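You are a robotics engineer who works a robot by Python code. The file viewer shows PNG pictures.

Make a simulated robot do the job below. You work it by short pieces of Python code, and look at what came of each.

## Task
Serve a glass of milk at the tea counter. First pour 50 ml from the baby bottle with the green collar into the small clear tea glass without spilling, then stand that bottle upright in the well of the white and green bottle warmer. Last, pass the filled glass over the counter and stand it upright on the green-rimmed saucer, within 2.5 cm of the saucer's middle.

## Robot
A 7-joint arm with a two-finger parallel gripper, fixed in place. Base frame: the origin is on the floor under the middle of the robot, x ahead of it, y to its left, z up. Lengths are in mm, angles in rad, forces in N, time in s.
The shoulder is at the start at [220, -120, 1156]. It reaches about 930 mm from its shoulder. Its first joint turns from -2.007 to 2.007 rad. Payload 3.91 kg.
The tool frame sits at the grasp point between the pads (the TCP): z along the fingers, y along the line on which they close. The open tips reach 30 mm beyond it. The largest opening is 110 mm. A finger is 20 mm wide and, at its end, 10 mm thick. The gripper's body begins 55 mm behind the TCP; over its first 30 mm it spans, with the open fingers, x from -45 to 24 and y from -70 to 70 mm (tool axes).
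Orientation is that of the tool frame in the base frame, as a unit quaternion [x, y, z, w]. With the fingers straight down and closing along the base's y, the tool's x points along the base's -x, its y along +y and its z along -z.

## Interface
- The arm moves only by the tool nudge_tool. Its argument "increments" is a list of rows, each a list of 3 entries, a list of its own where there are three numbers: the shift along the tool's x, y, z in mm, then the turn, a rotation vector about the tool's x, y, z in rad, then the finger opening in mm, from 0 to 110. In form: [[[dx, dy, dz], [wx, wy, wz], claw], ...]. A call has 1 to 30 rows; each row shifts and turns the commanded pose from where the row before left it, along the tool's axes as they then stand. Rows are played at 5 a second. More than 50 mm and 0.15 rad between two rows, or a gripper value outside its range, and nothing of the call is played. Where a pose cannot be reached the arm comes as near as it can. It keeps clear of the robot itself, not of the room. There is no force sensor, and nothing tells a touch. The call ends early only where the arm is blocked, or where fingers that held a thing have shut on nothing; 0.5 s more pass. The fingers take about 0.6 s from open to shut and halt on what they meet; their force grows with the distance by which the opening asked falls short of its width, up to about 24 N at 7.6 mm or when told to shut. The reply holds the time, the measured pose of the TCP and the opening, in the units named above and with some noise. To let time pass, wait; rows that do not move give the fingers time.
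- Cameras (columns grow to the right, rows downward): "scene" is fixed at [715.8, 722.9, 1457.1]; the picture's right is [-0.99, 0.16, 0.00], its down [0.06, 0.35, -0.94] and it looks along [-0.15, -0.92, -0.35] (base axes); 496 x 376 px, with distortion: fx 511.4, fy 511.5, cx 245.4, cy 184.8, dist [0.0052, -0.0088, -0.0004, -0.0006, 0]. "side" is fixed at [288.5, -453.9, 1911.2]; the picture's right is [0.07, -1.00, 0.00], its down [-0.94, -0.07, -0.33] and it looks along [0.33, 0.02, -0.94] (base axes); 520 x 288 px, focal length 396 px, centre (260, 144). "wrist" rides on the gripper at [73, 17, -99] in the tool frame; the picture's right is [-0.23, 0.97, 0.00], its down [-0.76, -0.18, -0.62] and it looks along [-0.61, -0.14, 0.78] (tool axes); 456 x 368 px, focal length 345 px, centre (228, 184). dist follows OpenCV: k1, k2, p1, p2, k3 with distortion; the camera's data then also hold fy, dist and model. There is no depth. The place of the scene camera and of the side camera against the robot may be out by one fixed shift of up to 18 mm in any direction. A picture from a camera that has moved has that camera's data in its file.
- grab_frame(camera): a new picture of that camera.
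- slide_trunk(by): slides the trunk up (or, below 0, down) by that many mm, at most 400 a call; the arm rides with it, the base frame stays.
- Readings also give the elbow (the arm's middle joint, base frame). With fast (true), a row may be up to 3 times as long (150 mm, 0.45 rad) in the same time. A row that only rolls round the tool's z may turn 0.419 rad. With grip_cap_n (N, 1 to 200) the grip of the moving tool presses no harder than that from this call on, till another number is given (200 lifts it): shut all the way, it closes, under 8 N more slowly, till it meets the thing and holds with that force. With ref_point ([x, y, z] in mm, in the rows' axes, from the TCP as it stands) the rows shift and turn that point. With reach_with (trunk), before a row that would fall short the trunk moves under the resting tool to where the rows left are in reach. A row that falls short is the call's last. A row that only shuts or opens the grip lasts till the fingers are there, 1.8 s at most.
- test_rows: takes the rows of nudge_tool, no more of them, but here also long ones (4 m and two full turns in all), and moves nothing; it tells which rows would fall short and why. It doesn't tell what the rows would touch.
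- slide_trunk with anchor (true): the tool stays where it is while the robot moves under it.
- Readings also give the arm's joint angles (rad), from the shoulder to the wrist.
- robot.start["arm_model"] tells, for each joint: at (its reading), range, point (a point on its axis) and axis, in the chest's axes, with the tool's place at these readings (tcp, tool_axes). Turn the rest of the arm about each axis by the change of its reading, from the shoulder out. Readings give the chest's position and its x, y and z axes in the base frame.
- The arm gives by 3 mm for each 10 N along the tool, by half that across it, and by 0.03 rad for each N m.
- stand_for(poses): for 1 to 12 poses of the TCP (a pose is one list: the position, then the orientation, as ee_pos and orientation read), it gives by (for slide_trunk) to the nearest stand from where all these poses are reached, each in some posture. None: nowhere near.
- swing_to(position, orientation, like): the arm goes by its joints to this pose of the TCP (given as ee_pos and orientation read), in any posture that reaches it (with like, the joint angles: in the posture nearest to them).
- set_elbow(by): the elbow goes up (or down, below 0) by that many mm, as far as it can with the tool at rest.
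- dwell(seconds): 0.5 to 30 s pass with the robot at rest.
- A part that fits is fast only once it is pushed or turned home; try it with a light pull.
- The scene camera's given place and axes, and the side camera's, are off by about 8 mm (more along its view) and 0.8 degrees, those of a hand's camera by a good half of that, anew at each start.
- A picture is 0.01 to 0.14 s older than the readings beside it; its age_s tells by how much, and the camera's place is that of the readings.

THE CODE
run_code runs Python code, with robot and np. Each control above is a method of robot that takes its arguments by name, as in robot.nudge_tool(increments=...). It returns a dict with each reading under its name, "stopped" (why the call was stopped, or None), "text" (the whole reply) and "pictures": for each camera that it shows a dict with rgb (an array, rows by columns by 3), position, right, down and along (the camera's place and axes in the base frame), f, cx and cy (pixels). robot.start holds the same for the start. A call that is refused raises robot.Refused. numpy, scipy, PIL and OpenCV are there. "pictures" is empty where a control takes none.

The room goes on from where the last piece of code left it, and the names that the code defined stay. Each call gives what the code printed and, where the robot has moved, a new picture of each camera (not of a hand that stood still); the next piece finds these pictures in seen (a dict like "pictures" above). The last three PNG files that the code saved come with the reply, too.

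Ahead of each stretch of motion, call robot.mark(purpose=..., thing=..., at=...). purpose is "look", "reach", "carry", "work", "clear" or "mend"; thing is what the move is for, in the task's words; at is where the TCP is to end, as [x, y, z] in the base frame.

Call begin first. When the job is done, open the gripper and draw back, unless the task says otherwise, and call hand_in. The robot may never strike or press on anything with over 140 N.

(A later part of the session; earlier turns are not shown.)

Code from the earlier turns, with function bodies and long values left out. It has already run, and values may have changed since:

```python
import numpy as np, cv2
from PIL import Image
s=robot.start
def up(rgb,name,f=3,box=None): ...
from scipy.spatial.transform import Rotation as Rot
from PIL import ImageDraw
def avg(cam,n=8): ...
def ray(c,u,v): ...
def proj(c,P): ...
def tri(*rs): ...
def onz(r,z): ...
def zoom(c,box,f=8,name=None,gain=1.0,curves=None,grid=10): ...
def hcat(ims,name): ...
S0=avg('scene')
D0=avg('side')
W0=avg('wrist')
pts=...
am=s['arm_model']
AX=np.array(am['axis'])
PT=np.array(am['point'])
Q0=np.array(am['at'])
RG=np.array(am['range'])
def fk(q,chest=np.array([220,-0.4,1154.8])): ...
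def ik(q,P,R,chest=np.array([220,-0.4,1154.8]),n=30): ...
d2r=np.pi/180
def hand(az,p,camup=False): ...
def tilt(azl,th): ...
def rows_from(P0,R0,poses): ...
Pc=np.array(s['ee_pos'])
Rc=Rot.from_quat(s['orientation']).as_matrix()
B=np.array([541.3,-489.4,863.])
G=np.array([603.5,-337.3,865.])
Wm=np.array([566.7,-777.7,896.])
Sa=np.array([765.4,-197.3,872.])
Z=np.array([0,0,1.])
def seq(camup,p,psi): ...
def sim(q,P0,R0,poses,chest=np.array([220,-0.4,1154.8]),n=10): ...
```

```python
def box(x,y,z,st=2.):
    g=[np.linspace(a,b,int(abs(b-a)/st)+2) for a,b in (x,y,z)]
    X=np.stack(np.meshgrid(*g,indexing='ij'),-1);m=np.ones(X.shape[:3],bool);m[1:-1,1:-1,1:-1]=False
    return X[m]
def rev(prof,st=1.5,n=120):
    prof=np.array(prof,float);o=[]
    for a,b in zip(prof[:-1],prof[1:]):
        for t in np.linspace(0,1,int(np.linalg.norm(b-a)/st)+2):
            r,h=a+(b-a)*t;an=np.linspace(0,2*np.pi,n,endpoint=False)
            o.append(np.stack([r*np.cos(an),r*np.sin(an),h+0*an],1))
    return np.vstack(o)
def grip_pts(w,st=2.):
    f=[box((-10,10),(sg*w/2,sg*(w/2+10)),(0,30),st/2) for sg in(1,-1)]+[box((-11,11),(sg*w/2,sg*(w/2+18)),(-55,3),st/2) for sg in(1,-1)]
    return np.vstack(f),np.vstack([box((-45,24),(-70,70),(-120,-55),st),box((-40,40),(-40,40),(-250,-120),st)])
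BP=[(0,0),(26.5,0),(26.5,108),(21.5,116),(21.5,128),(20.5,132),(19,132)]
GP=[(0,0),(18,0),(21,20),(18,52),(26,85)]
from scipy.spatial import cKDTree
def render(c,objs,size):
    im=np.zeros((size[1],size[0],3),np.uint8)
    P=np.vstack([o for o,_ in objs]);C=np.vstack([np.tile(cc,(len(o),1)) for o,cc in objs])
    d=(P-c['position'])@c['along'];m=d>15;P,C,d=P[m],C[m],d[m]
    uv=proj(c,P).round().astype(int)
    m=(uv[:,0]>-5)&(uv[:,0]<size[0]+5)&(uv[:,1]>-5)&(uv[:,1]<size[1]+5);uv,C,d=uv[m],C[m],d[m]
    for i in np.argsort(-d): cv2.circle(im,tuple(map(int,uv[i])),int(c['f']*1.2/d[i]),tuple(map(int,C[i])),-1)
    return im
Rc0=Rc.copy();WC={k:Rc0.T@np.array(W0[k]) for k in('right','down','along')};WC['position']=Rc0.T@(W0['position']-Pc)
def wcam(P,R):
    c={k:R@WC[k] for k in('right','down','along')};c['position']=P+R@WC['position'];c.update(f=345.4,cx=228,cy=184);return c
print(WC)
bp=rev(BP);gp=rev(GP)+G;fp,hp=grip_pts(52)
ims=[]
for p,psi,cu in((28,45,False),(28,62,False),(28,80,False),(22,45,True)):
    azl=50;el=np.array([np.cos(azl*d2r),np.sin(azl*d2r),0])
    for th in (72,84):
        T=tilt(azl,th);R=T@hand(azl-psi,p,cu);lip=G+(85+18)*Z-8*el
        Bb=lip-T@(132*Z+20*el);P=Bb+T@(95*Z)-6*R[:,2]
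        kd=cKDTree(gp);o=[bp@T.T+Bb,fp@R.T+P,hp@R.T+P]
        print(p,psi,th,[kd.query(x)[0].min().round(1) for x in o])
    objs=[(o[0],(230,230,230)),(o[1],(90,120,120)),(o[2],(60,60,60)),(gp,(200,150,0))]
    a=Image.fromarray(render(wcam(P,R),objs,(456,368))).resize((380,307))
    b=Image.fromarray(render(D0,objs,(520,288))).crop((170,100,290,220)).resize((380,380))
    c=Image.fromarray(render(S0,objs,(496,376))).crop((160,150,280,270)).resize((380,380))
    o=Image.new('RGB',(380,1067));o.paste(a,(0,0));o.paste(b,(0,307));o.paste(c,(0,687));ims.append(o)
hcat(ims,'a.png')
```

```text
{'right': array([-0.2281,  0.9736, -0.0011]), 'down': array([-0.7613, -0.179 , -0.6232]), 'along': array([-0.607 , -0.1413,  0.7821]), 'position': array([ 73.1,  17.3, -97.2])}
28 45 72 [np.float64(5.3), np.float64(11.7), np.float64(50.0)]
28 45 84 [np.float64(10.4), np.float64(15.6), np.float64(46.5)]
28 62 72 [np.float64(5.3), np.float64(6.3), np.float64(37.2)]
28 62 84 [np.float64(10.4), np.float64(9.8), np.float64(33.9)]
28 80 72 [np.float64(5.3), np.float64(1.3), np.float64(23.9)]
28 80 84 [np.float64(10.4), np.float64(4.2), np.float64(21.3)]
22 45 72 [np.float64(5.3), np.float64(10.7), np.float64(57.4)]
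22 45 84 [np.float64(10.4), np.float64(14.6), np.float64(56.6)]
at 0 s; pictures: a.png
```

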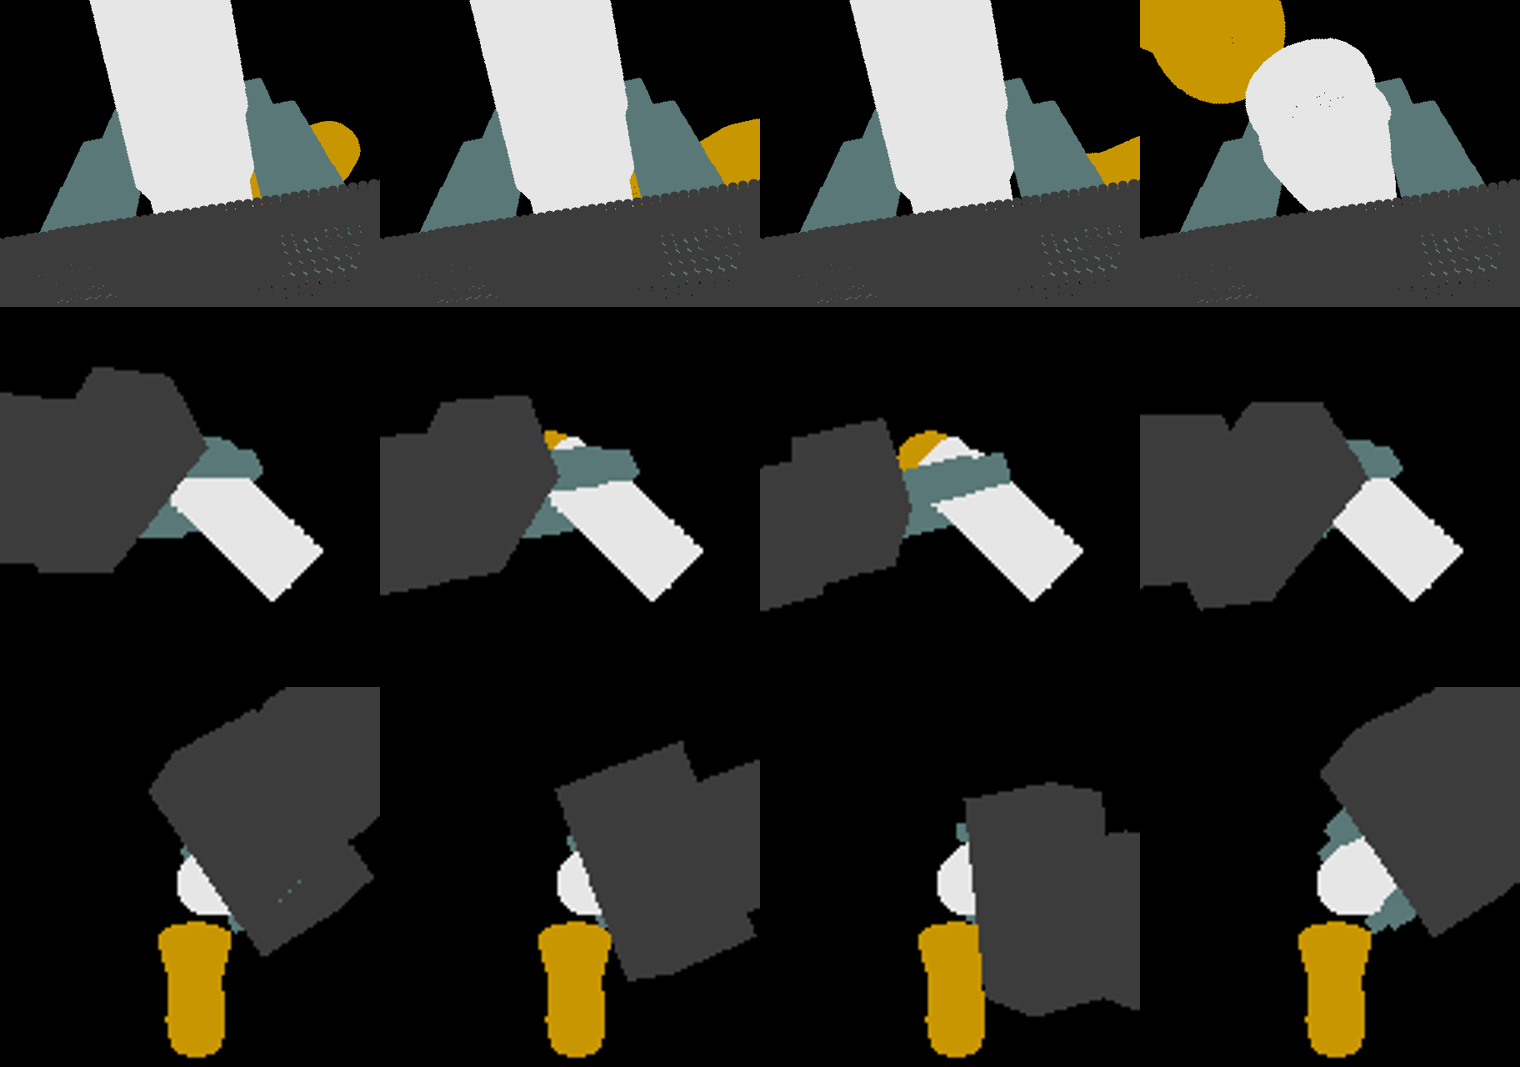

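```python
from scipy.optimize import least_squares
CH=np.array([220,-0.4,1154.8])
def best(P,R,q0,chest=CH):
    mid=RG.mean(1);hw=(RG[:,1]-RG[:,0])/2
    def f(q):
        p,r,_,_=fk(q,chest)
        return np.r_[(P-p)/3,100*Rot.from_matrix(R@r.T).as_rotvec(),((q-mid)/hw)**4]
    r=least_squares(f,q0);return r.x
off=np.array([0,0,14.])
def seq(p=27,psi=42,azl=35,azg=-32,azw=-45,az2=10):
    Rg=hand(azg,p,True);Pg=B+off+95*Z-6*Rg[:,2]
    out=[(Pg-60*Rg[:,2]+25*Z,Rg,90),(Pg,Rg,90),(Pg+30*Z,Rg,90)]
    el=np.array([np.cos(azl*d2r),np.sin(azl*d2r),0])
    for th in (30,60,84):
        T=tilt(azl,th);R=T@hand(azl-psi,p,True)
        lip=G+off+105*Z-6*el+(84-th)*(1.0*Z-0.3*el)
        out.append((lip-T@(37*Z+20*el)-6*R[:,2],R,90))
    out.append(out[-3])
    Rw=hand(azw,p,True)
    out+=[(Pg+140*Z+[30,0,0],Rg,90),(Wm+off+200*Z,Rw,90),(Wm+off+95*Z,Rw,90),(Wm+off+130*Z-70*Rw[:,2],Rw,90)]
    R2=hand(az2,27,True)
    out+=[(G+off+60*Z-80*R2[:,2],R2,90),(G+off+50*Z,R2,90),(Sa+off+70*Z,R2,90),(Sa+off+50*Z-90*R2[:,2],R2,90)]
    return out
for dz in (0,-150,-300,150):
    print('dz',dz);q=np.array([1.4,1,0.9,2.3,-2.2,1.2,-1.2])
    for P,R,g in seq():
        q=best(P,R,q,CH+dz*Z);pt=fk(q,CH+dz*Z)[3];print(P.round(),q.round(2),'elb',pt[3].round(),'wr',pt[5].round())
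ps=seq();q1=best(ps[0][0],ps[0][1],np.array([1.4,1,0.9,2.3,-2.2,1.2,-1.2]));qs=np.array(s['joint angles'])
pre=[(*fk(qs+(q1-qs)*t)[:2],90) for t in np.linspace(0,1,7)[1:-1]]
pre=[(a,Rot.from_matrix(b).as_matrix(),c) for a,b,c in pre]
print([a.round() for a,_,_ in pre])
r=robot.test_rows(increments=rows_from(Pc,Rc,pre+ps));print(r)
```

```text
dz 0
[ 491. -458. 1027.] [ 2.19  1.28  1.28  2.59 -2.94  0.84 -1.44] elb [  34. -440. 1254.] wr [ 337. -362. 1120.]
[ 537. -487.  975.] [ 2.09  1.54  1.25  2.42 -2.95  0.88 -1.65] elb [  63. -469. 1155.] wr [ 382. -390. 1068.]
[ 537. -487. 1005.] [ 2.09  1.46  1.31  2.44 -2.86  0.88 -1.63] elb [  63. -468. 1187.] wr [ 382. -390. 1098.]
[ 552. -369. 1020.] [ 1.77  0.84  1.22  2.57 -2.52  0.69 -1.74] elb [ 197. -413. 1401.] wr [ 424. -310. 1169.]
[ 557. -366. 1012.] [ 0.96  0.46  0.56  2.47 -2.07  0.64 -1.92] elb [ 350. -270. 1483.] wr [ 497. -258. 1176.]
[ 567. -359. 1004.] [-0.02  0.56 -0.34  2.34 -1.55  0.57 -2.31] elb [ 453. -126. 1460.] wr [ 561. -214. 1149.]
[ 552. -369. 1020.] [-0.38  1.26 -1.47  2.57 -0.91 -1.45 -2.4 ] elb [ 572.  -20. 1270.] wr [ 424. -310. 1169.]
[ 567. -487. 1115.] [-0.11  0.92 -1.38  2.39 -0.76 -1.3  -2.09] elb [ 530. -121. 1381.] wr [ 412. -390. 1208.]
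[ 567. -778. 1110.] [ 0.53  1.14 -1.17  1.52 -0.83 -1.01 -1.69] elb [ 506. -329. 1300.] wr [ 438. -649. 1203.]
[ 567. -778. 1005.] [ 0.52  1.42 -1.23  1.52 -0.55 -1.1  -1.71] elb [ 532. -338. 1200.] wr [ 438. -649. 1098.]
[ 523. -734. 1072.] [ 0.48  1.18 -1.2   1.77 -0.71 -1.17 -1.85] elb [ 521. -314. 1289.] wr [ 393. -604. 1165.]
[ 533. -350.  975.] [ 0.41  0.97 -0.75  2.48 -1.14 -1.7  -3.01] elb [ 512. -273. 1350.] wr [ 353. -381. 1068.]
[ 604. -337.  929.] [ 0.17  1.16 -0.77  2.35 -0.85 -1.75 -2.82] elb [ 571. -206. 1283.] wr [ 424. -369. 1022.]
[ 765. -197.  956.] [-0.6   1.37 -1.1   2.2  -0.38 -1.5  -2.09] elb [ 550.   67. 1213.] wr [ 586. -229. 1049.]
[ 686. -211.  977.] [-0.48  1.18 -1.    2.43 -0.51 -1.63 -2.37] elb [ 554.   19. 1282.] wr [ 507. -243. 1070.]
dz -150
[ 491. -458. 1027.] [ 1.91  1.99  2.33  2.53 -2.13  1.64 -2.41] elb [ 126. -467.  874.] wr [ 337. -361. 1120.]
[ 537. -487.  975.] [ 1.89  2.09  2.15  2.44 -2.34  1.52 -2.5 ] elb [ 143. -454.  833.] wr [ 382. -390. 1068.]
[ 537. -487. 1005.] [ 1.87  1.99  2.2   2.42 -2.27  1.53 -2.44] elb [ 143. -469.  869.] wr [ 382. -390. 1098.]
[ 552. -369. 1020.] [ 1.8   1.5   2.13  2.43 -1.76  1.52 -2.58] elb [ 164. -496. 1053.] wr [ 424. -309. 1169.]
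[ 557. -366. 1012.] [ 1.73  0.96  1.85  2.34 -1.58  1.45 -2.65] elb [ 207. -427. 1234.] wr [ 497. -258. 1176.]
[ 567. -359. 1004.] [ 1.36  0.44  1.31  2.25 -1.38  1.25 -2.79] elb [ 291. -281. 1346.] wr [ 561. -214. 1149.]
[ 552. -369. 1020.] [ 1.8   1.5   2.13  2.43 -1.76  1.52 -2.58] elb [ 164. -496. 1053.] wr [ 424. -309. 1169.]
[ 567. -487. 1115.] [ 1.82  1.62  2.27  2.22 -2.05  1.46 -2.3 ] elb [ 154. -497. 1013.] wr [ 412. -390. 1208.]
[ 567. -778. 1110.] [ 1.81  0.91  1.21  1.37 -1.26  0.35 -2.67] elb [ 180. -427. 1230.] wr [ 438. -648. 1203.]
[ 567. -778. 1005.] [ 0.55  1.03 -1.13  1.5  -0.96 -0.95 -1.66] elb [ 487. -324. 1188.] wr [ 438. -649. 1098.]
[ 523. -734. 1072.] [ 0.5   0.78 -1.13  1.67 -1.13 -0.94 -1.72] elb [ 449. -284. 1265.] wr [ 393. -604. 1165.]
[ 533. -350.  975.] [ 0.3   0.37 -0.9   2.5  -1.45 -1.31 -2.67] elb [ 363. -194. 1353.] wr [ 353. -381. 1068.]
[ 604. -337.  929.] [ 0.05  0.68 -0.98  2.43 -1.16 -1.48 -2.63] elb [ 473. -164. 1289.] wr [ 424. -369. 1022.]
[ 765. -197.  956.] [-0.67  0.95 -1.29  2.24 -0.77 -1.29 -2.07] elb [ 489.   50. 1219.] wr [ 586. -229. 1049.]
[ 686. -211.  977.] [-0.69  0.77 -1.37  2.45 -0.9  -1.35 -2.24] elb [ 453.   25. 1273.] wr [ 507. -243. 1070.]
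dz -300
[ 491. -458. 1027.] [ 1.06 -0.23 -0.05  2.26 -1.74 -0.49 -1.67] elb [ 192.  -75. 1235.] wr [ 337. -362. 1120.]
[ 537. -487.  975.] [ 0.88 -0.04 -0.15  2.25 -1.31 -0.42 -2.08] elb [ 228. -138. 1238.] wr [ 382. -390. 1068.]
[ 537. -487. 1005.] [ 0.9  -0.08 -0.12  2.19 -1.53 -0.41 -1.85] elb [ 219. -126. 1239.] wr [ 382. -390. 1098.]
[ 552. -369. 1020.] [ 1.2  -0.26  0.36  2.12 -2.51 -0.63 -1.28] elb [ 208.  -54. 1233.] wr [ 424. -310. 1169.]
[ 557. -366. 1012.] [ 1.71 -0.35  0.96  2.03 -3.04 -0.71 -0.99] elb [ 266.  -12. 1221.] wr [ 497. -259. 1176.]
[ 567. -359. 1004.] [ 1.98 -0.49  1.3   1.98 -3.34 -0.8  -0.87] elb [ 321.   23. 1196.] wr [ 561. -214. 1149.]
[ 552. -369. 1020.] [ 1.2  -0.26  0.36  2.12 -2.51 -0.63 -1.28] elb [ 208.  -54. 1233.] wr [ 424. -310. 1169.]
[ 567. -487. 1115.] [ 1.11 -0.12  0.14  1.89 -2.22 -0.47 -1.05] elb [ 221. -110. 1239.] wr [ 412. -390. 1208.]
[ 567. -778. 1110.] [ 0.67  0.79 -1.21  0.99 -1.55 -1.01 -0.98] elb [ 417. -320. 1115.] wr [ 438. -649. 1203.]
[ 567. -778. 1005.] [ 0.61  0.79 -1.08  1.29 -1.4  -0.87 -1.32] elb [ 433. -308. 1111.] wr [ 438. -649. 1098.]
[ 523. -734. 1072.] [ 0.51  0.63 -1.19  1.4  -1.53 -0.94 -1.29] elb [ 407. -264. 1157.] wr [ 393. -604. 1165.]
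[ 533. -350.  975.] [ 0.93 -0.1  -0.15  2.31 -1.82 -1.05 -2.07] elb [ 214. -122. 1239.] wr [ 353. -381. 1068.]
[ 604. -337.  929.] [-0.44  0.29 -1.48  2.31 -1.49 -1.21 -2.21] elb [ 338. -105. 1220.] wr [ 424. -369. 1022.]
[ 765. -197.  956.] [-0.85  0.5  -1.44  2.09 -1.22 -0.92 -1.88] elb [ 372.   -3. 1187.] wr [ 586. -229. 1049.]
[ 686. -211.  977.] [-1.1   0.51 -1.84  2.26 -1.33 -1.08 -1.88] elb [ 332.   22. 1193.] wr [ 507. -243. 1070.]
dz 150
[ 491. -458. 1027.] [ 2.18  1.69  0.95  2.42 -3.33  0.87 -1.58] elb [  28. -445. 1237.] wr [ 337. -362. 1120.]
[ 537. -487.  975.] [ 2.16  1.95  1.03  2.2  -3.26  0.78 -1.83] elb [  53. -426. 1146.] wr [ 382. -390. 1068.]
[ 537. -487. 1005.] [ 2.14  1.87  1.06  2.26 -3.21  0.82 -1.79] elb [  54. -440. 1176.] wr [ 382. -390. 1098.]
[ 552. -369. 1020.] [ 1.72  1.44  0.98  2.47 -2.85  1.03 -1.96] elb [ 195. -501. 1333.] wr [ 424. -310. 1169.]
[ 557. -366. 1012.] [ 1.03  1.04  0.6   2.39 -2.43  1.08 -1.75] elb [ 414. -405. 1472.] wr [ 497. -258. 1176.]
[ 567. -359. 1004.] [ 0.02  1.   -0.27  2.23 -1.95  0.59 -1.71] elb [ 560. -137. 1481.] wr [ 561. -214. 1149.]
[ 552. -369. 1020.] [ 1.72  1.44  0.98  2.47 -2.85  1.03 -1.96] elb [ 195. -501. 1333.] wr [ 424. -310. 1169.]
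[ 567. -487. 1115.] [ 2.02  1.64  1.28  2.36 -2.92  0.94 -1.73] elb [  89. -478. 1269.] wr [ 412. -390. 1208.]
[ 567. -778. 1110.] [ 1.86  1.59  1.32  1.49 -2.56  0.45 -2.  ] elb [ 145. -495. 1287.] wr [ 438. -649. 1203.]
[ 567. -778. 1005.] [ 1.86  1.94  1.48  1.36 -2.66  0.44 -2.3 ] elb [ 155. -470. 1164.] wr [ 438. -649. 1098.]
[ 523. -734. 1072.] [ 2.03  1.74  1.37  1.7  -2.71  0.55 -2.05] elb [  87. -472. 1232.] wr [ 393. -605. 1165.]
[ 533. -350.  975.] [ 2.16  1.81  0.92  2.26 -2.73  0.19 -2.56] elb [  42. -440. 1193.] wr [ 354. -382. 1068.]
[ 604. -337.  929.] [ 2.    2.    0.97  2.09 -2.75  0.26 -2.6 ] elb [ 108. -440. 1127.] wr [ 424. -369. 1022.]
[ 765. -197.  956.] [ 1.47  2.32  1.33  1.98 -2.9   0.69 -2.51] elb [ 284. -387. 1039.] wr [ 586. -229. 1049.]
[ 686. -211.  977.] [ 1.73  2.26  1.15  2.22 -2.91  0.72 -2.5 ] elb [ 209. -407. 1052.] wr [ 507. -243. 1070.]
[array([ 125., -506., 1128.]), array([ 114., -512., 1048.]), array([ 155., -528.,  967.]), array([ 257., -528.,  909.]), array([ 390., -501.,  921.])]
{'stopped': None, 'text': 'would fall short: row 6, 7, 8, 9, 12, 13, 14, 17, 18, 19 (row 6: joint 1, 4, 5 at its end (1 is at the shoulder); short by 90.0 mm and 0.401 rad; another posture of the arm reaches the last pose; with reach_with the robot looks for a place from which the rows are in reach)', 'would fall short': 'row 6, 7, 8, 9, 12, 13, 14, 17, 18, 19 (row 6: joint 1, 4, 5 at its end (1 is at the shoulder); short by 90.0 mm and 0.401 rad; another posture of the arm reaches the last pose; with reach_with the robot looks for a place from which the rows are in reach)', 'pictures': {}}
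at 0 s; pictures: scene, wrist, side
```

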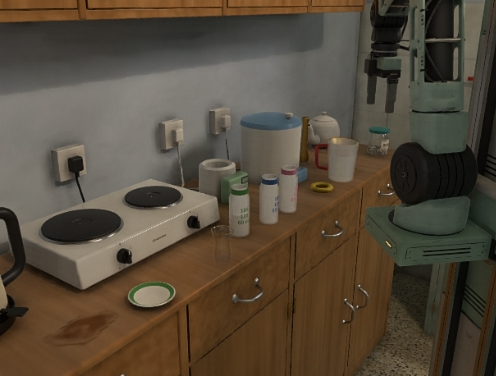

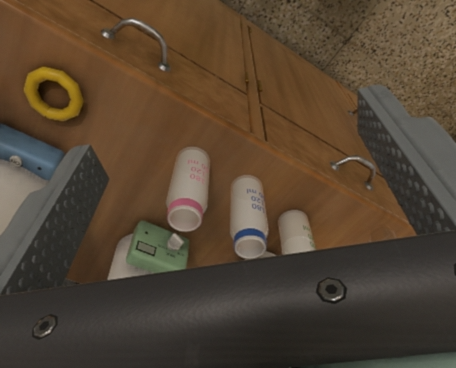

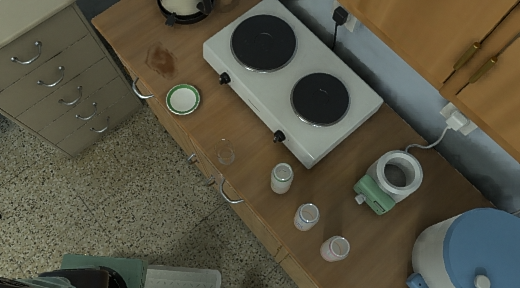

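```python
def seq(p=27,psi=-42,azl=-30,azg=-28,azw=-45,az2=0):
    Rg=hand(azg,p,True);Pg=B+off+95*Z-6*Rg[:,2]
    out=[(Pg-45*Rg[:,2]+55*Z,Rg,90),(Pg,Rg,90),(Pg+60*Z,Rg,90)]
    el=np.array([np.cos(azl*d2r),np.sin(azl*d2r),0])
    for th,dz,back in ((30,110,40),(60,35,15),(84,0,0)):
        T=tilt(azl,th);R=T@hand(azl-psi,p,True)
        lip=G+off+105*Z-6*el+dz*Z-back*el
        out.append((lip-T@(37*Z+20*el)-6*R[:,2],R,90))
    out.append(out[-3])
    Rw=hand(azw,p,True)
    out+=[(Pg+140*Z+[30,0,0],Rg,90),(Wm+off+200*Z,Rw,90),(Wm+off+95*Z,Rw,90),(Wm+off+130*Z-70*Rw[:,2],Rw,90)]
    R2=hand(az2,30,True)
    out+=[(G+off+90*Z-60*R2[:,2],R2,90),(G+off+50*Z,R2,90),(Sa+off+70*Z,R2,90),(Sa+off+50*Z-90*R2[:,2],R2,90)]
    return out
for dz in (0,-150):
    print('dz',dz);q=np.array([0.2,1.1,-1.1,2.4,-0.9,-1.2,-2.2])
    for P,R,g in seq():
        q=best(P,R,q,CH+dz*Z);pt=fk(q,CH+dz*Z)[3];print(P.round(),q.round(2),'elb',pt[3].round(),'wr',pt[5].round())
ps=seq()
for q0 in ([0.5,0.7,-0.7,2.4,-0.9,-1.2,-2.2],[0.2,1.1,-1.1,2.4,-0.9,-1.2,-2.2]):
    q1,e=ik(q0,ps[0][0]+60*Z,ps[0][1]);print(q1.round(2),e)
    pre=[(*fk(qs+(q1-qs)*t)[:2],90) for t in np.linspace(0,1,11)[1:]]
    pre=[(a,Rot.from_matrix(b).as_matrix(),c) for a,b,c in pre]
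    sim(qs,Pc,Rc,pre+ps)
    r=robot.test_rows(increments=rows_from(Pc,Rc,pre+ps));print(r['text'])
ims=[]
for p,psi,azl in((27,-42,-30),(27,-25,-20),(22,-42,-30),(27,-55,-40)):
    el=np.array([np.cos(azl*d2r),np.sin(azl*d2r),0])
    for th in (72,82):
        T=tilt(azl,th);R=T@hand(azl-psi,p,True);lip=G+(85+20)*Z-8*el
        Bb=lip-T@(132*Z+20*el);P=Bb+T@(95*Z)-6*R[:,2]
        kd=cKDTree(gp);o=[bp@T.T+Bb,fp@R.T+P,hp@R.T+P]
        print(p,psi,th,[kd.query(x)[0].min().round(1) for x in o])
    objs=[(o[0],(230,230,230)),(o[1],(90,120,120)),(o[2],(60,60,60)),(gp,(200,150,0))]
    a=Image.fromarray(render(wcam(P,R),objs,(456,368))).resize((380,307))
    b=Image.fromarray(render(D0,objs,(520,288))).crop((170,100,290,220)).resize((380,380))
    c=Image.fromarray(render(S0,objs,(496,376))).crop((160,150,280,270)).resize((380,380))
    o=Image.new('RGB',(380,1067));o.paste(a,(0,0));o.paste(b,(0,307));o.paste(c,(0,687));ims.append(o)
hcat(ims,'a.png')
```

```text
7. -421. 1187.]
[ 565. -319. 1004.] [ 0.35  0.52 -0.56  1.78 -2.48 -1.66 -0.85] elb [ 417. -214. 1320.] wr [ 572. -464. 1149.]
[ 529. -298. 1076.] [-0.72  0.34 -1.87  2.25 -2.03 -1.38 -1.66] elb [ 330.  -70. 1369.] wr [ 406. -369. 1225.]
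[ 567. -487. 1115.] [-0.39  0.45 -1.66  2.21 -1.27 -0.93 -1.91] elb [ 384.  -93. 1351.] wr [ 405. -401. 1208.]
[ 567. -778. 1110.] [ 0.61  0.81 -1.03  1.37 -1.3  -0.84 -1.46] elb [ 440. -312. 1253.] wr [ 438. -649. 1203.]
[ 567. -778. 1005.] [ 0.55  1.03 -1.13  1.5  -0.96 -0.95 -1.66] elb [ 487. -324. 1188.] wr [ 438. -649. 1098.]
[ 523. -734. 1072.] [ 0.5   0.78 -1.13  1.67 -1.13 -0.94 -1.72] elb [ 449. -284. 1265.] wr [ 393. -604. 1165.]
[ 552. -337.  999.] [-0.32  0.46 -1.46  2.55 -1.29 -1.29 -2.44] elb [ 395. -101. 1346.] wr [ 374. -337. 1102.]
[ 604. -337.  929.] [-0.18  0.77 -1.19  2.5  -1.   -1.46 -2.47] elb [ 497. -105. 1270.] wr [ 426. -337. 1032.]
[ 765. -197.  956.] [-0.8   1.02 -1.39  2.25 -0.75 -1.14 -1.88] elb [ 475.   92. 1198.] wr [ 588. -197. 1059.]
[ 687. -197.  981.] [-0.91  0.88 -1.52  2.47 -0.84 -1.18 -2.01] elb [ 430.   90. 1248.] wr [ 510. -197. 1084.]
[ 0.32  0.44 -0.92  2.53 -0.9  -1.11 -2.6 ] 6.200924749106502e-06
[ 160. -548. 1197.] [ 1.41  0.15 -0.28  1.93 -0.07  0.94 -1.83] 0.0 elb [ 224. -211. 1528.] wr [ 183. -523. 1399.]
[ 169. -574. 1173.] [ 1.37  0.17 -0.26  2.   -0.2   0.71 -1.88] 0.0 elb [ 230. -220. 1525.] wr [ 207. -521. 1368.]
[ 189. -597. 1156.] [ 1.32  0.2  -0.25  2.06 -0.36  0.5  -1.91] 0.0 elb [ 238. -228. 1522.] wr [ 231. -515. 1339.]
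[ 219. -615. 1142.] [ 1.23  0.22 -0.29  2.13 -0.58  0.28 -1.88] 0.0 elb [ 250. -235. 1520.] wr [ 254. -504. 1311.]
[ 260. -623. 1132.] [ 0.93  0.27 -0.56  2.2  -0.88  0.04 -1.74] 0.0 elb [ 282. -237. 1515.] wr [ 275. -490. 1287.]
[ 308. -620. 1123.] [ 0.58  0.38 -0.92  2.26 -0.83 -0.27 -1.91] 0.0 elb [ 339. -232. 1502.] wr [ 293. -473. 1265.]
[ 361. -603. 1116.] [ 0.46  0.43 -0.99  2.33 -0.77 -0.51 -2.13] 0.0 elb [ 366. -226. 1493.] wr [ 309. -453. 1245.]
[ 414. -571. 1111.] [ 0.4   0.45 -0.99  2.39 -0.78 -0.73 -2.31] 0.0 elb [ 377. -220. 1490.] wr [ 322. -431. 1229.]
[ 462. -525. 1108.] [ 0.36  0.45 -0.96  2.46 -0.82 -0.93 -2.47] 0.0 elb [ 381. -213. 1490.] wr [ 332. -407. 1215.]
[ 501. -468. 1110.] [ 0.33  0.43 -0.92  2.53 -0.9  -1.11 -2.61] 0.0 elb [ 381. -207. 1492.] wr [ 340. -382. 1203.]
[ 501. -468. 1050.] [ 0.42  0.66 -0.81  2.54 -0.77 -1.32 -2.69] 0.0 elb [ 441. -249. 1440.] wr [ 340. -382. 1143.]
[ 537. -487.  975.] [ 0.47  0.92 -0.67  2.4  -0.58 -1.4  -2.7 ] 0.0 elb [ 496. -284. 1364.] wr [ 375. -401. 1068.]
[ 537. -487. 1035.] [ 0.41  0.73 -0.76  2.43 -0.69 -1.27 -2.64] 0.0 elb [ 461. -252. 1422.] wr [ 375. -401. 1128.]
[ 529. -298. 1076.] [ 0.2   0.36 -0.81  2.45 -1.79 -1.05 -2.1 ] 0.0 elb [ 368. -178. 1504.] wr [ 406. -369. 1225.]
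[ 547. -309. 1023.] [ 0.2   0.66 -0.78  2.15 -2.07 -1.26 -1.55] 0.0 elb [ 465. -196. 1440.] wr [ 497. -421. 1187.]
[ 565. -319. 1004.] [ 0.23  0.88 -0.75  1.86 -2.24 -1.55 -1.18] 0.0 elb [ 517. -217. 1376.] wr [ 572. -464. 1149.]
[ 529. -298. 1076.] [ 0.21  0.35 -0.8   2.45 -1.79 -1.05 -2.1 ] 0.0 elb [ 367. -179. 1504.] wr [ 406. -369. 1225.]
[ 567. -487. 1115.] [ 0.26  0.48 -0.84  2.38 -0.8  -0.98 -2.52] 0.0 elb [ 405. -198. 1481.] wr [ 405. -401. 1208.]
[ 567. -778. 1110.] [ 0.71  0.92 -0.76  1.52 -0.96 -0.77 -1.94] 0.0 elb [ 445. -349. 1364.] wr [ 438. -649. 1203.]
[ 567. -778. 1005.] [ 0.73  1.11 -0.72  1.52 -0.72 -0.85 -2.12] 0.0 elb [ 466. -375. 1299.] wr [ 438. -649. 1098.]
[ 523. -734. 1072.] [ 0.68  0.9  -0.79  1.77 -0.81 -0.92 -2.15] 0.0 elb [ 448. -339. 1371.] wr [ 393. -604. 1165.]
[ 552. -337.  999.] [ 0.32  0.78 -0.69  2.57 -0.95 -1.47 -2.92] 0.04 elb [ 486. -234. 1406.] wr [ 380. -343. 1102.]
[ 604. -337.  929.] [ 0.3   0.99 -0.54  2.43 -0.73 -1.48 -2.92] 0.0 elb [ 535. -238. 1338.] wr [ 426. -337. 1031.]
[ 765. -197.  956.] [-0.09  0.85 -0.35  2.22 -0.29 -1.01 -2.82] 0.0 elb [ 530. -103. 1380.] wr [ 588. -197. 1058.]
[ 687. -197.  981.] [-0.09  0.74 -0.38  2.48 -0.33 -1.16 -2.88] 0.0 elb [ 504. -108. 1412.] wr [ 510. -197. 1083.]
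would fall short: row 22 (row 22: joint 4 at its end (1 is at the shoulder); short by 23.0 mm and 0.035 rad; another posture of the arm reaches the last pose; with reach_with the robot looks for a place from which the rows are in reach)
[ 0.06  0.76 -1.32  2.53 -0.91 -1.42 -2.35] 2.055183724078306e-05
[ 154. -555. 1186.] [ 1.41  0.17 -0.29  1.93 -0.09  0.91 -1.79] 0.0 elb [ 225. -221. 1525.] wr [ 181. -530. 1387.]
[ 159. -586. 1154.] [ 1.36  0.23 -0.28  2.   -0.25  0.66 -1.79] 0.0 elb [ 235. -240. 1519.] wr [ 206. -532. 1347.]
[ 175. -612. 1132.] [ 1.27  0.27 -0.32  2.06 -0.47  0.42 -1.73] 0.0 elb [ 249. -254. 1513.] wr [ 230. -527. 1310.]
[ 205. -632. 1116.] [ 1.05  0.33 -0.52  2.13 -0.78  0.17 -1.58] 0.0 elb [ 282. -264. 1505.] wr [ 253. -516. 1279.]
[ 246. -642. 1107.] [ 0.63  0.5  -0.97  2.2  -0.88 -0.18 -1.57] 0.0 elb [ 364. -264. 1479.] wr [ 273. -501. 1252.]
[ 297. -639. 1101.] [ 0.46  0.63 -1.14  2.26 -0.77 -0.49 -1.79] 0.0 elb [ 418. -256. 1453.] wr [ 291. -481. 1232.]
[ 353. -619. 1098.] [ 0.37  0.68 -1.18  2.33 -0.72 -0.73 -1.99] 0.0 elb [ 443. -242. 1442.] wr [ 307. -459. 1217.]
[ 409. -584. 1098.] [ 0.29  0.68 -1.18  2.39 -0.74 -0.94 -2.18] 0.0 elb [ 450. -225. 1443.] wr [ 320. -435. 1208.]
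[ 460. -532. 1102.] [ 0.22  0.65 -1.17  2.46 -0.81 -1.12 -2.34] 0.0 elb [ 447. -207. 1451.] wr [ 331. -410. 1204.]
[ 501. -468. 1110.] [ 0.15  0.59 -1.16  2.53 -0.91 -1.26 -2.48] 0.0 elb [ 435. -187. 1465.] wr [ 340. -382. 1203.]
[ 501. -468. 1050.] [ 0.28  0.79 -1.    2.54 -0.77 -1.44 -2.56] 0.0 elb [ 485. -228. 1410.] wr [ 340. -382. 1143.]
[ 537. -487.  975.] [ 0.34  1.01 -0.81  2.4  -0.56 -1.48 -2.57] 0.0 elb [ 529. -257. 1336.] wr [ 375. -401. 1068.]
[ 537. -487. 1035.] [ 0.27  0.84 -0.93  2.43 -0.69 -1.37 -2.51] 0.0 elb [ 500. -228. 1393.] wr [ 375. -401. 1128.]
[ 529. -298. 1076.] [-0.03  0.49 -1.11  2.45 -1.73 -1.23 -2.13] 0.0 elb [ 415. -148. 1484.] wr [ 406. -369. 1225.]
[ 547. -309. 1023.] [ 0.05  0.79 -1.    2.15 -1.98 -1.42 -1.63] 0.0 elb [ 502. -164. 1410.] wr [ 497. -421. 1187.]
[ 565. -319. 1004.] [ 0.12  0.99 -0.94  1.86 -2.14 -1.68 -1.27] 0.0 elb [ 544. -189. 1347.] wr [ 572. -464. 1149.]
[ 529. -298. 1076.] [-0.02  0.48 -1.1   2.45 -1.74 -1.22 -2.13] 0.0 elb [ 412. -150. 1485.] wr [ 406. -369. 1225.]
[ 567. -487. 1115.] [ 0.08  0.62 -1.09  2.38 -0.83 -1.12 -2.37] 0.0 elb [ 453. -172. 1455.] wr [ 405. -401. 1208.]
[ 567. -778. 1110.] [ 0.62  1.01 -0.95  1.52 -0.91 -0.88 -1.83] 0.0 elb [ 475. -339. 1339.] wr [ 438. -649. 1203.]
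[ 567. -778. 1005.] [ 0.65  1.19 -0.89  1.52 -0.68 -0.93 -1.99] 0.0 elb [ 491. -362. 1274.] wr [ 438. -649. 1098.]
[ 523. -734. 1072.] [ 0.58  1.   -0.97  1.77 -0.78 -1.02 -2.03] 0.0 elb [ 481. -328. 1343.] wr [ 393. -604. 1165.]
[ 552. -337.  999.] [ 0.16  0.91 -0.88  2.57 -0.92 -1.63 -2.81] 0.038 elb [ 526. -197. 1372.] wr [ 380. -343. 1102.]
[ 604. -337.  929.] [ 0.15  1.08 -0.7   2.43 -0.7  -1.6  -2.78] 0.0 elb [ 562. -195. 1309.] wr [ 426. -337. 1031.]
[ 765. -197.  956.] [-0.26  0.91 -0.54  2.22 -0.32 -1.05 -2.65] 0.0 elb [ 535.  -56. 1364.] wr [ 588. -197. 1058.]
[ 687. -197.  981.] [-0.27  0.81 -0.58  2.48 -0.35 -1.21 -2.72] 0.0 elb [ 513.  -60. 1395.] wr [ 510. -197. 1083.]
would fall short: row 22 (row 22: joint 4 at its end (1 is at the shoulder); short by 22.0 mm and 0.035 rad; another posture of the arm reaches the last pose; with reach_with the robot looks for a place from which the rows are in reach)
27 -42 72 [np.float64(7.0), np.float64(12.3), np.float64(57.9)]
27 -42 82 [np.float64(11.3), np.float64(15.9), np.float64(56.9)]
27 -25 72 [np.float64(7.0), np.float64(16.2), np.float64(70.6)]
27 -25 82 [np.float64(11.3), np.float64(19.8), np.float64(69.9)]
22 -42 72 [np.float64(7.0), np.float64(11.2), np.float64(61.2)]
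22 -42 82 [np.float64(11.3), np.float64(14.7), np.float64(60.6)]
27 -55 72 [np.float64(7.0), np.float64(8.9), np.float64(47.2)]
27 -55 82 [np.float64(11.3), np.float64(12.2), np.float64(46.1)]
at 0 s; pictures: scene, wrist, side, a.png
```

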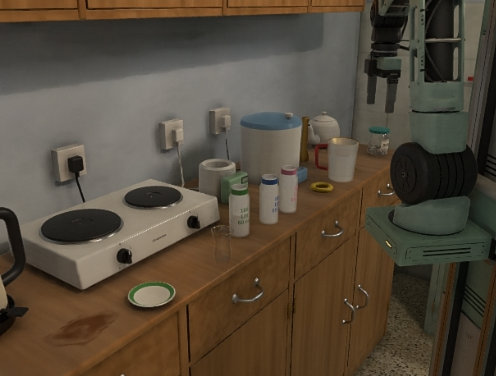

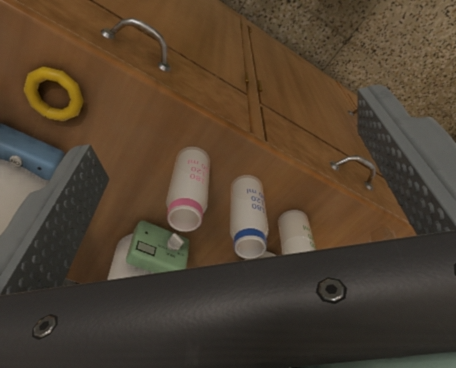

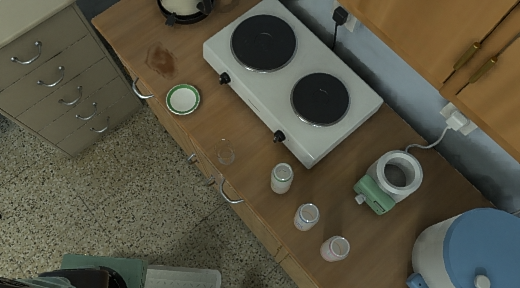

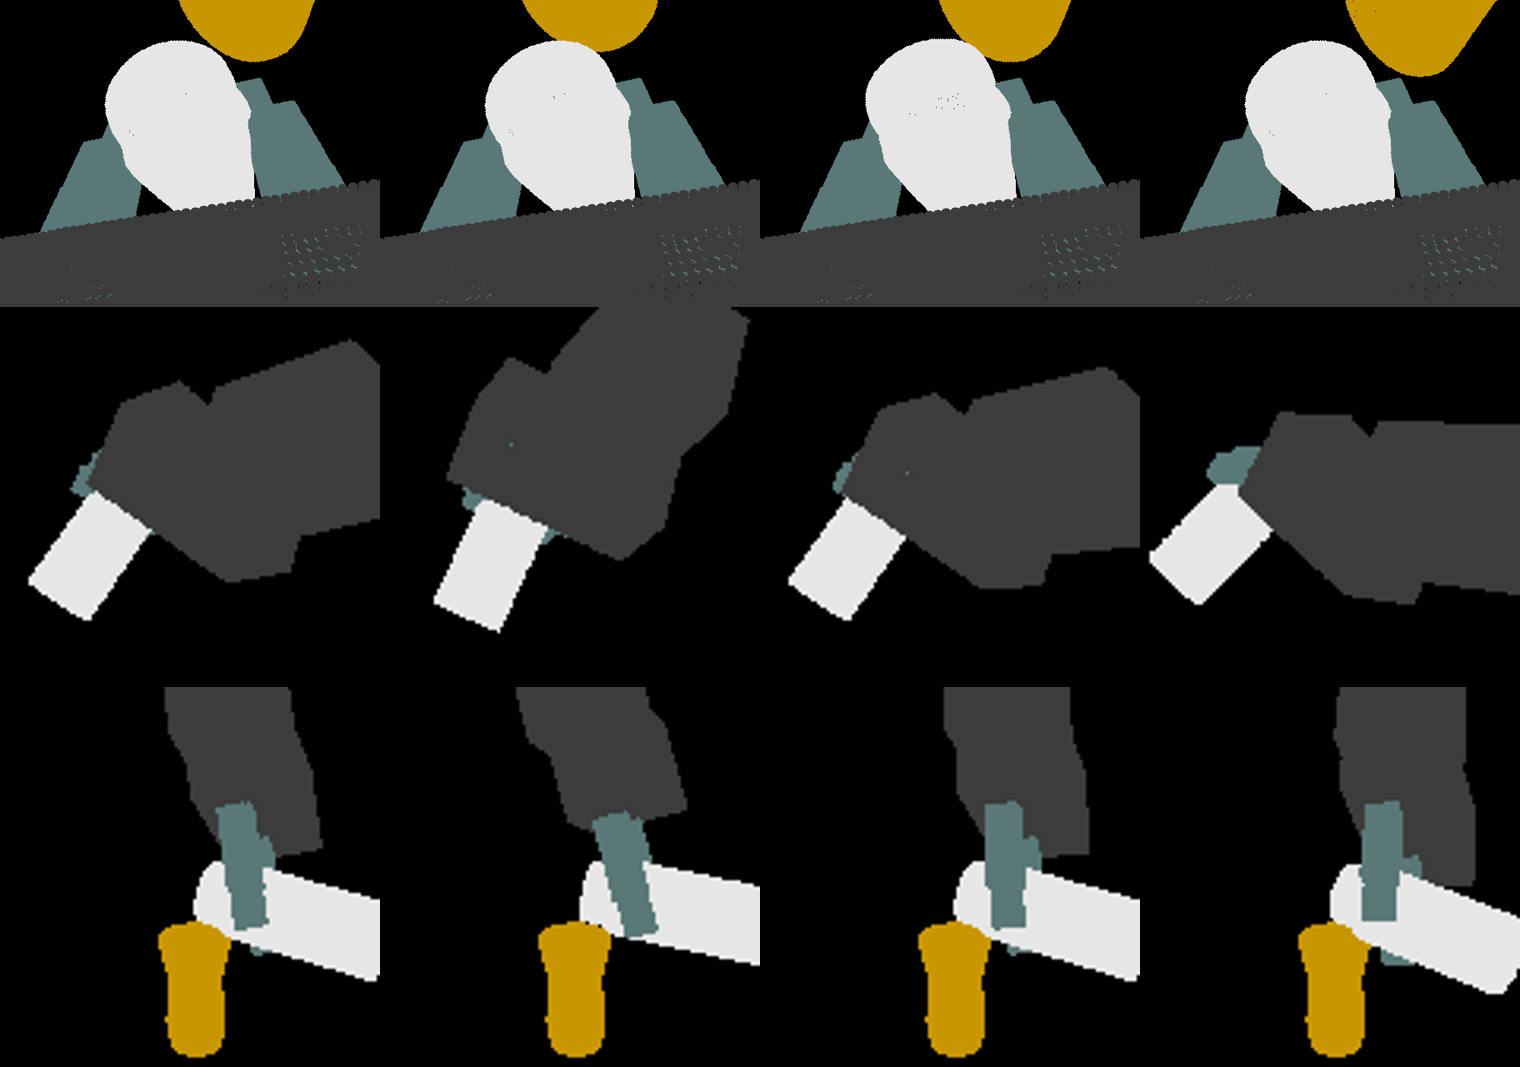

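```python
q1,e=ik([0.35,0.9,-0.9,2.4,-0.9,-1.2,-2.2],ps[0][0]+50*Z,ps[0][1]);print(q1.round(2),e)
for t in np.linspace(0,1,21)[6:]:
    P,R=fk(qs+(q1-qs)*t)[:2];c=wcam(P,R)
    f110,h110=grip_pts(110,6)
    low=min((f110@R.T+P)[:,2].min(),(h110@R.T+P)[:,2].min())
    print(round(t,2),P.round(),round(low),[proj(c,x+off)[0].round().astype(int).tolist() for x in (B+132*Z,B,Wm+68*Z,G+85*Z,G,Sa)])
```

```text
[ 0.18  0.61 -1.12  2.53 -0.89 -1.29 -2.5 ] 8.124257988831421e-06
0.3 [ 184. -606. 1141.] 1097 [[222, 490], [251, 388], [25, 336], [325, 554], [327, 478], [356, 596]]
0.35 [ 198. -616. 1132.] 1089 [[185, 512], [227, 405], [-1, 319], [283, 596], [294, 512], [307, 644]]
0.4 [ 214. -624. 1125.] 1082 [[144, 525], [202, 415], [-22, 292], [234, 629], [255, 538], [248, 682]]
0.45 [ 234. -630. 1119.] 1077 [[102, 527], [175, 419], [-36, 256], [179, 652], [211, 556], [182, 709]]
0.5 [ 256. -633. 1114.] 1074 [[62, 517], [150, 414], [-41, 213], [120, 661], [166, 563], [111, 722]]
0.55 [ 280. -633. 1109.] 1071 [[28, 495], [129, 402], [-34, 166], [63, 655], [123, 559], [39, 717]]
0.6 [ 305. -629. 1105.] 1069 [[3, 462], [114, 383], [-13, 116], [11, 634], [83, 544], [-28, 693]]
0.65 [ 332. -622. 1102.] 1068 [[-10, 420], [106, 359], [20, 69], [-32, 598], [51, 518], [-85, 653]]
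0.7 [ 359. -611. 1099.] 1067 [[-9, 372], [106, 333], [67, 26], [-61, 551], [28, 483], [-128, 597]]
0.75 [ 387. -596. 1097.] 1067 [[6, 323], [115, 305], [124, -9], [-75, 495], [17, 443], [-153, 531]]
0.8 [ 413. -577. 1095.] 1067 [[35, 277], [133, 280], [190, -35], [-72, 436], [17, 401], [-160, 460]]
0.85 [ 438. -554. 1095.] 1068 [[77, 237], [159, 258], [263, -51], [-55, 379], [28, 360], [-149, 391]]
0.9 [ 462. -528. 1096.] 1070 [[128, 205], [190, 242], [343, -57], [-25, 328], [50, 324], [-124, 327]]
0.95 [ 483. -499. 1097.] 1073 [[186, 184], [228, 232], [428, -51], [15, 285], [79, 293], [-87, 272]]
1.0 [ 501. -468. 1100.] 1078 [[249, 174], [269, 230], [520, -35], [62, 252], [114, 270], [-42, 228]]
at 0 s; pictures: none, as the robot has not moved
```

```python
st={'P':Pc.copy(),'R':Rc.copy(),'q':qs.copy(),'g':110}
log=[]
def resample(dense,n=None,vmax=40,wmax=0.13,ease=0.25):
    # dense: list of (P,R,g), from the present pose on
    L=[0]
    for a,b in zip(dense[:-1],dense[1:]):
        L.append(L[-1]+max(np.linalg.norm(b[0]-a[0])/vmax,Rot.from_matrix(a[1].T@b[1]).magnitude()/wmax,1e-6))
    L=np.array(L)
    if n is None:n=max(2,int(np.ceil(L[-1]/(1-ease))))
    u=(np.arange(n)+0.5)/n;v=np.minimum(1,np.minimum(u,1-u)/ease);sv=np.cumsum(v)/v.sum()*L[-1]
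    out=[]
    for x in sv:
        i=min(np.searchsorted(L,x),len(L)-1);t=np.clip((x-L[i-1])/(L[i]-L[i-1]),0,1);a,b=dense[i-1],dense[i]
        out.append((a[0]+(b[0]-a[0])*t,a[1]@Rot.from_rotvec(Rot.from_matrix(a[1].T@b[1]).as_rotvec()*t).as_matrix(),a[2]+(b[2]-a[2])*t))
    return out
def test(poses):
    rows=rows_from(st['P'],st['R'],poses)
    print(len(rows),'rows, max',max(np.linalg.norm(r[0]) for r in rows).round(1),max(np.linalg.norm(r[1]) for r in rows).round(3))
    t=robot.test_rows(increments=rows[:30])['text'];print(t);return t
def play(poses,**kw):
    rows=rows_from(st['P'],st['R'],poses)
    r=robot.nudge_tool(increments=rows,**kw)
    st.update(P=np.array(poses[-1][0],float),R=poses[-1][1],g=poses[-1][2],q=np.array(r['joint angles']),Pm=np.array(r['ee_pos']),Rm=Rot.from_quat(r['orientation']).as_matrix(),w=r['grip_width'],ch=np.array(r['chest position']))
    print(r['text']);print('err',(st['Pm']-st['P']).round(1),(Rot.from_matrix(st['Rm']@st['R'].T).as_rotvec()/d2r).round(2))
    log.append(r);return r
def on(R):return Rot.from_matrix(R).as_matrix()
d0=Pc-fk(qs)[0]
dense=[(fk(qs+(q1-qs)*t)[0]+d0*(1-t),on(fk(qs+(q1-qs)*t)[1]),110-20*min(1,t*4)) for t in np.linspace(0,1,101)]
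dense[0]=(Pc,Rc,110)
po=resample(dense,n=30,ease=0.12)
po=[(a,b,90) for a,b,c in po]
t=test(po)
```

```text
30 rows, max 26.6 0.107
every row is in reach
at 0 s; pictures: scene, wrist, side
```

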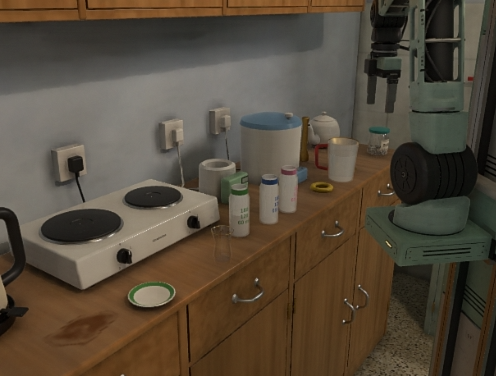

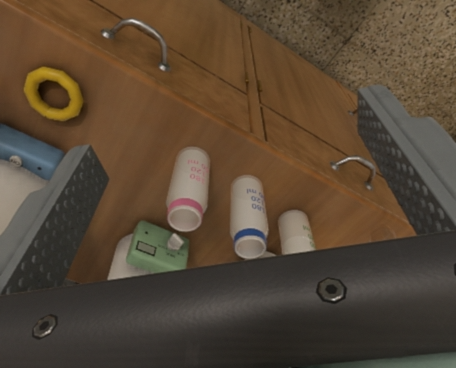

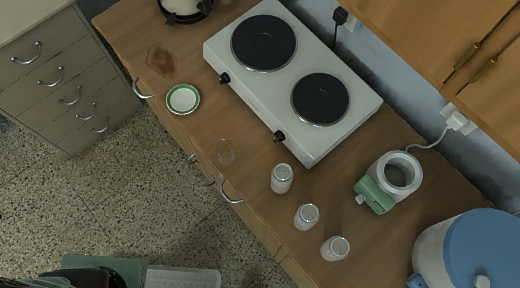

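```python
S0=avg('scene',24);D0=avg('side',24)
robot.mark(purpose='reach',thing='baby bottle with the green collar',at=[537,-487,975])
r=play(po)
S1=avg('scene');D1=avg('side');W1=avg('wrist',16);st1=dict(st)
zoom(W1,(0,0,456,368),3,'a.png',1.3,grid=20)
zoom(S1,(190,80,330,270),7,'b.png',1.6)
zoom(D1,(190,120,350,280),8,'c.png',1.5)
```

```text
time_s: 7.3
ee_pos: [500.9, -465.9, 1101.6]
orientation: [0.827, -0.208, 0.508, 0.126]
grip_width: 90.3
joint angles: [0.218, 0.552, -1.066, 2.541, -0.888, -1.236, -2.541]
elbow: [422.4, -198.2, 1471.8]
joints allow a turn about the tool's z of: [5.934, -1.222]
trunk travel left (down, up): [-731.0, 259.0]
chest position: [220.5, -0.3, 1154.7]
chest axes: [[1.0, 0.0, -0.0007], [0.0, 1.0, 0.0008], [0.0007, -0.0008, 1.0]]
err [-0.3  2.2  1.4] [ 0.11 -0.15 -0.13]
at 7 s; pictures: scene, wrist, side, a.png, b.png, c.png
```

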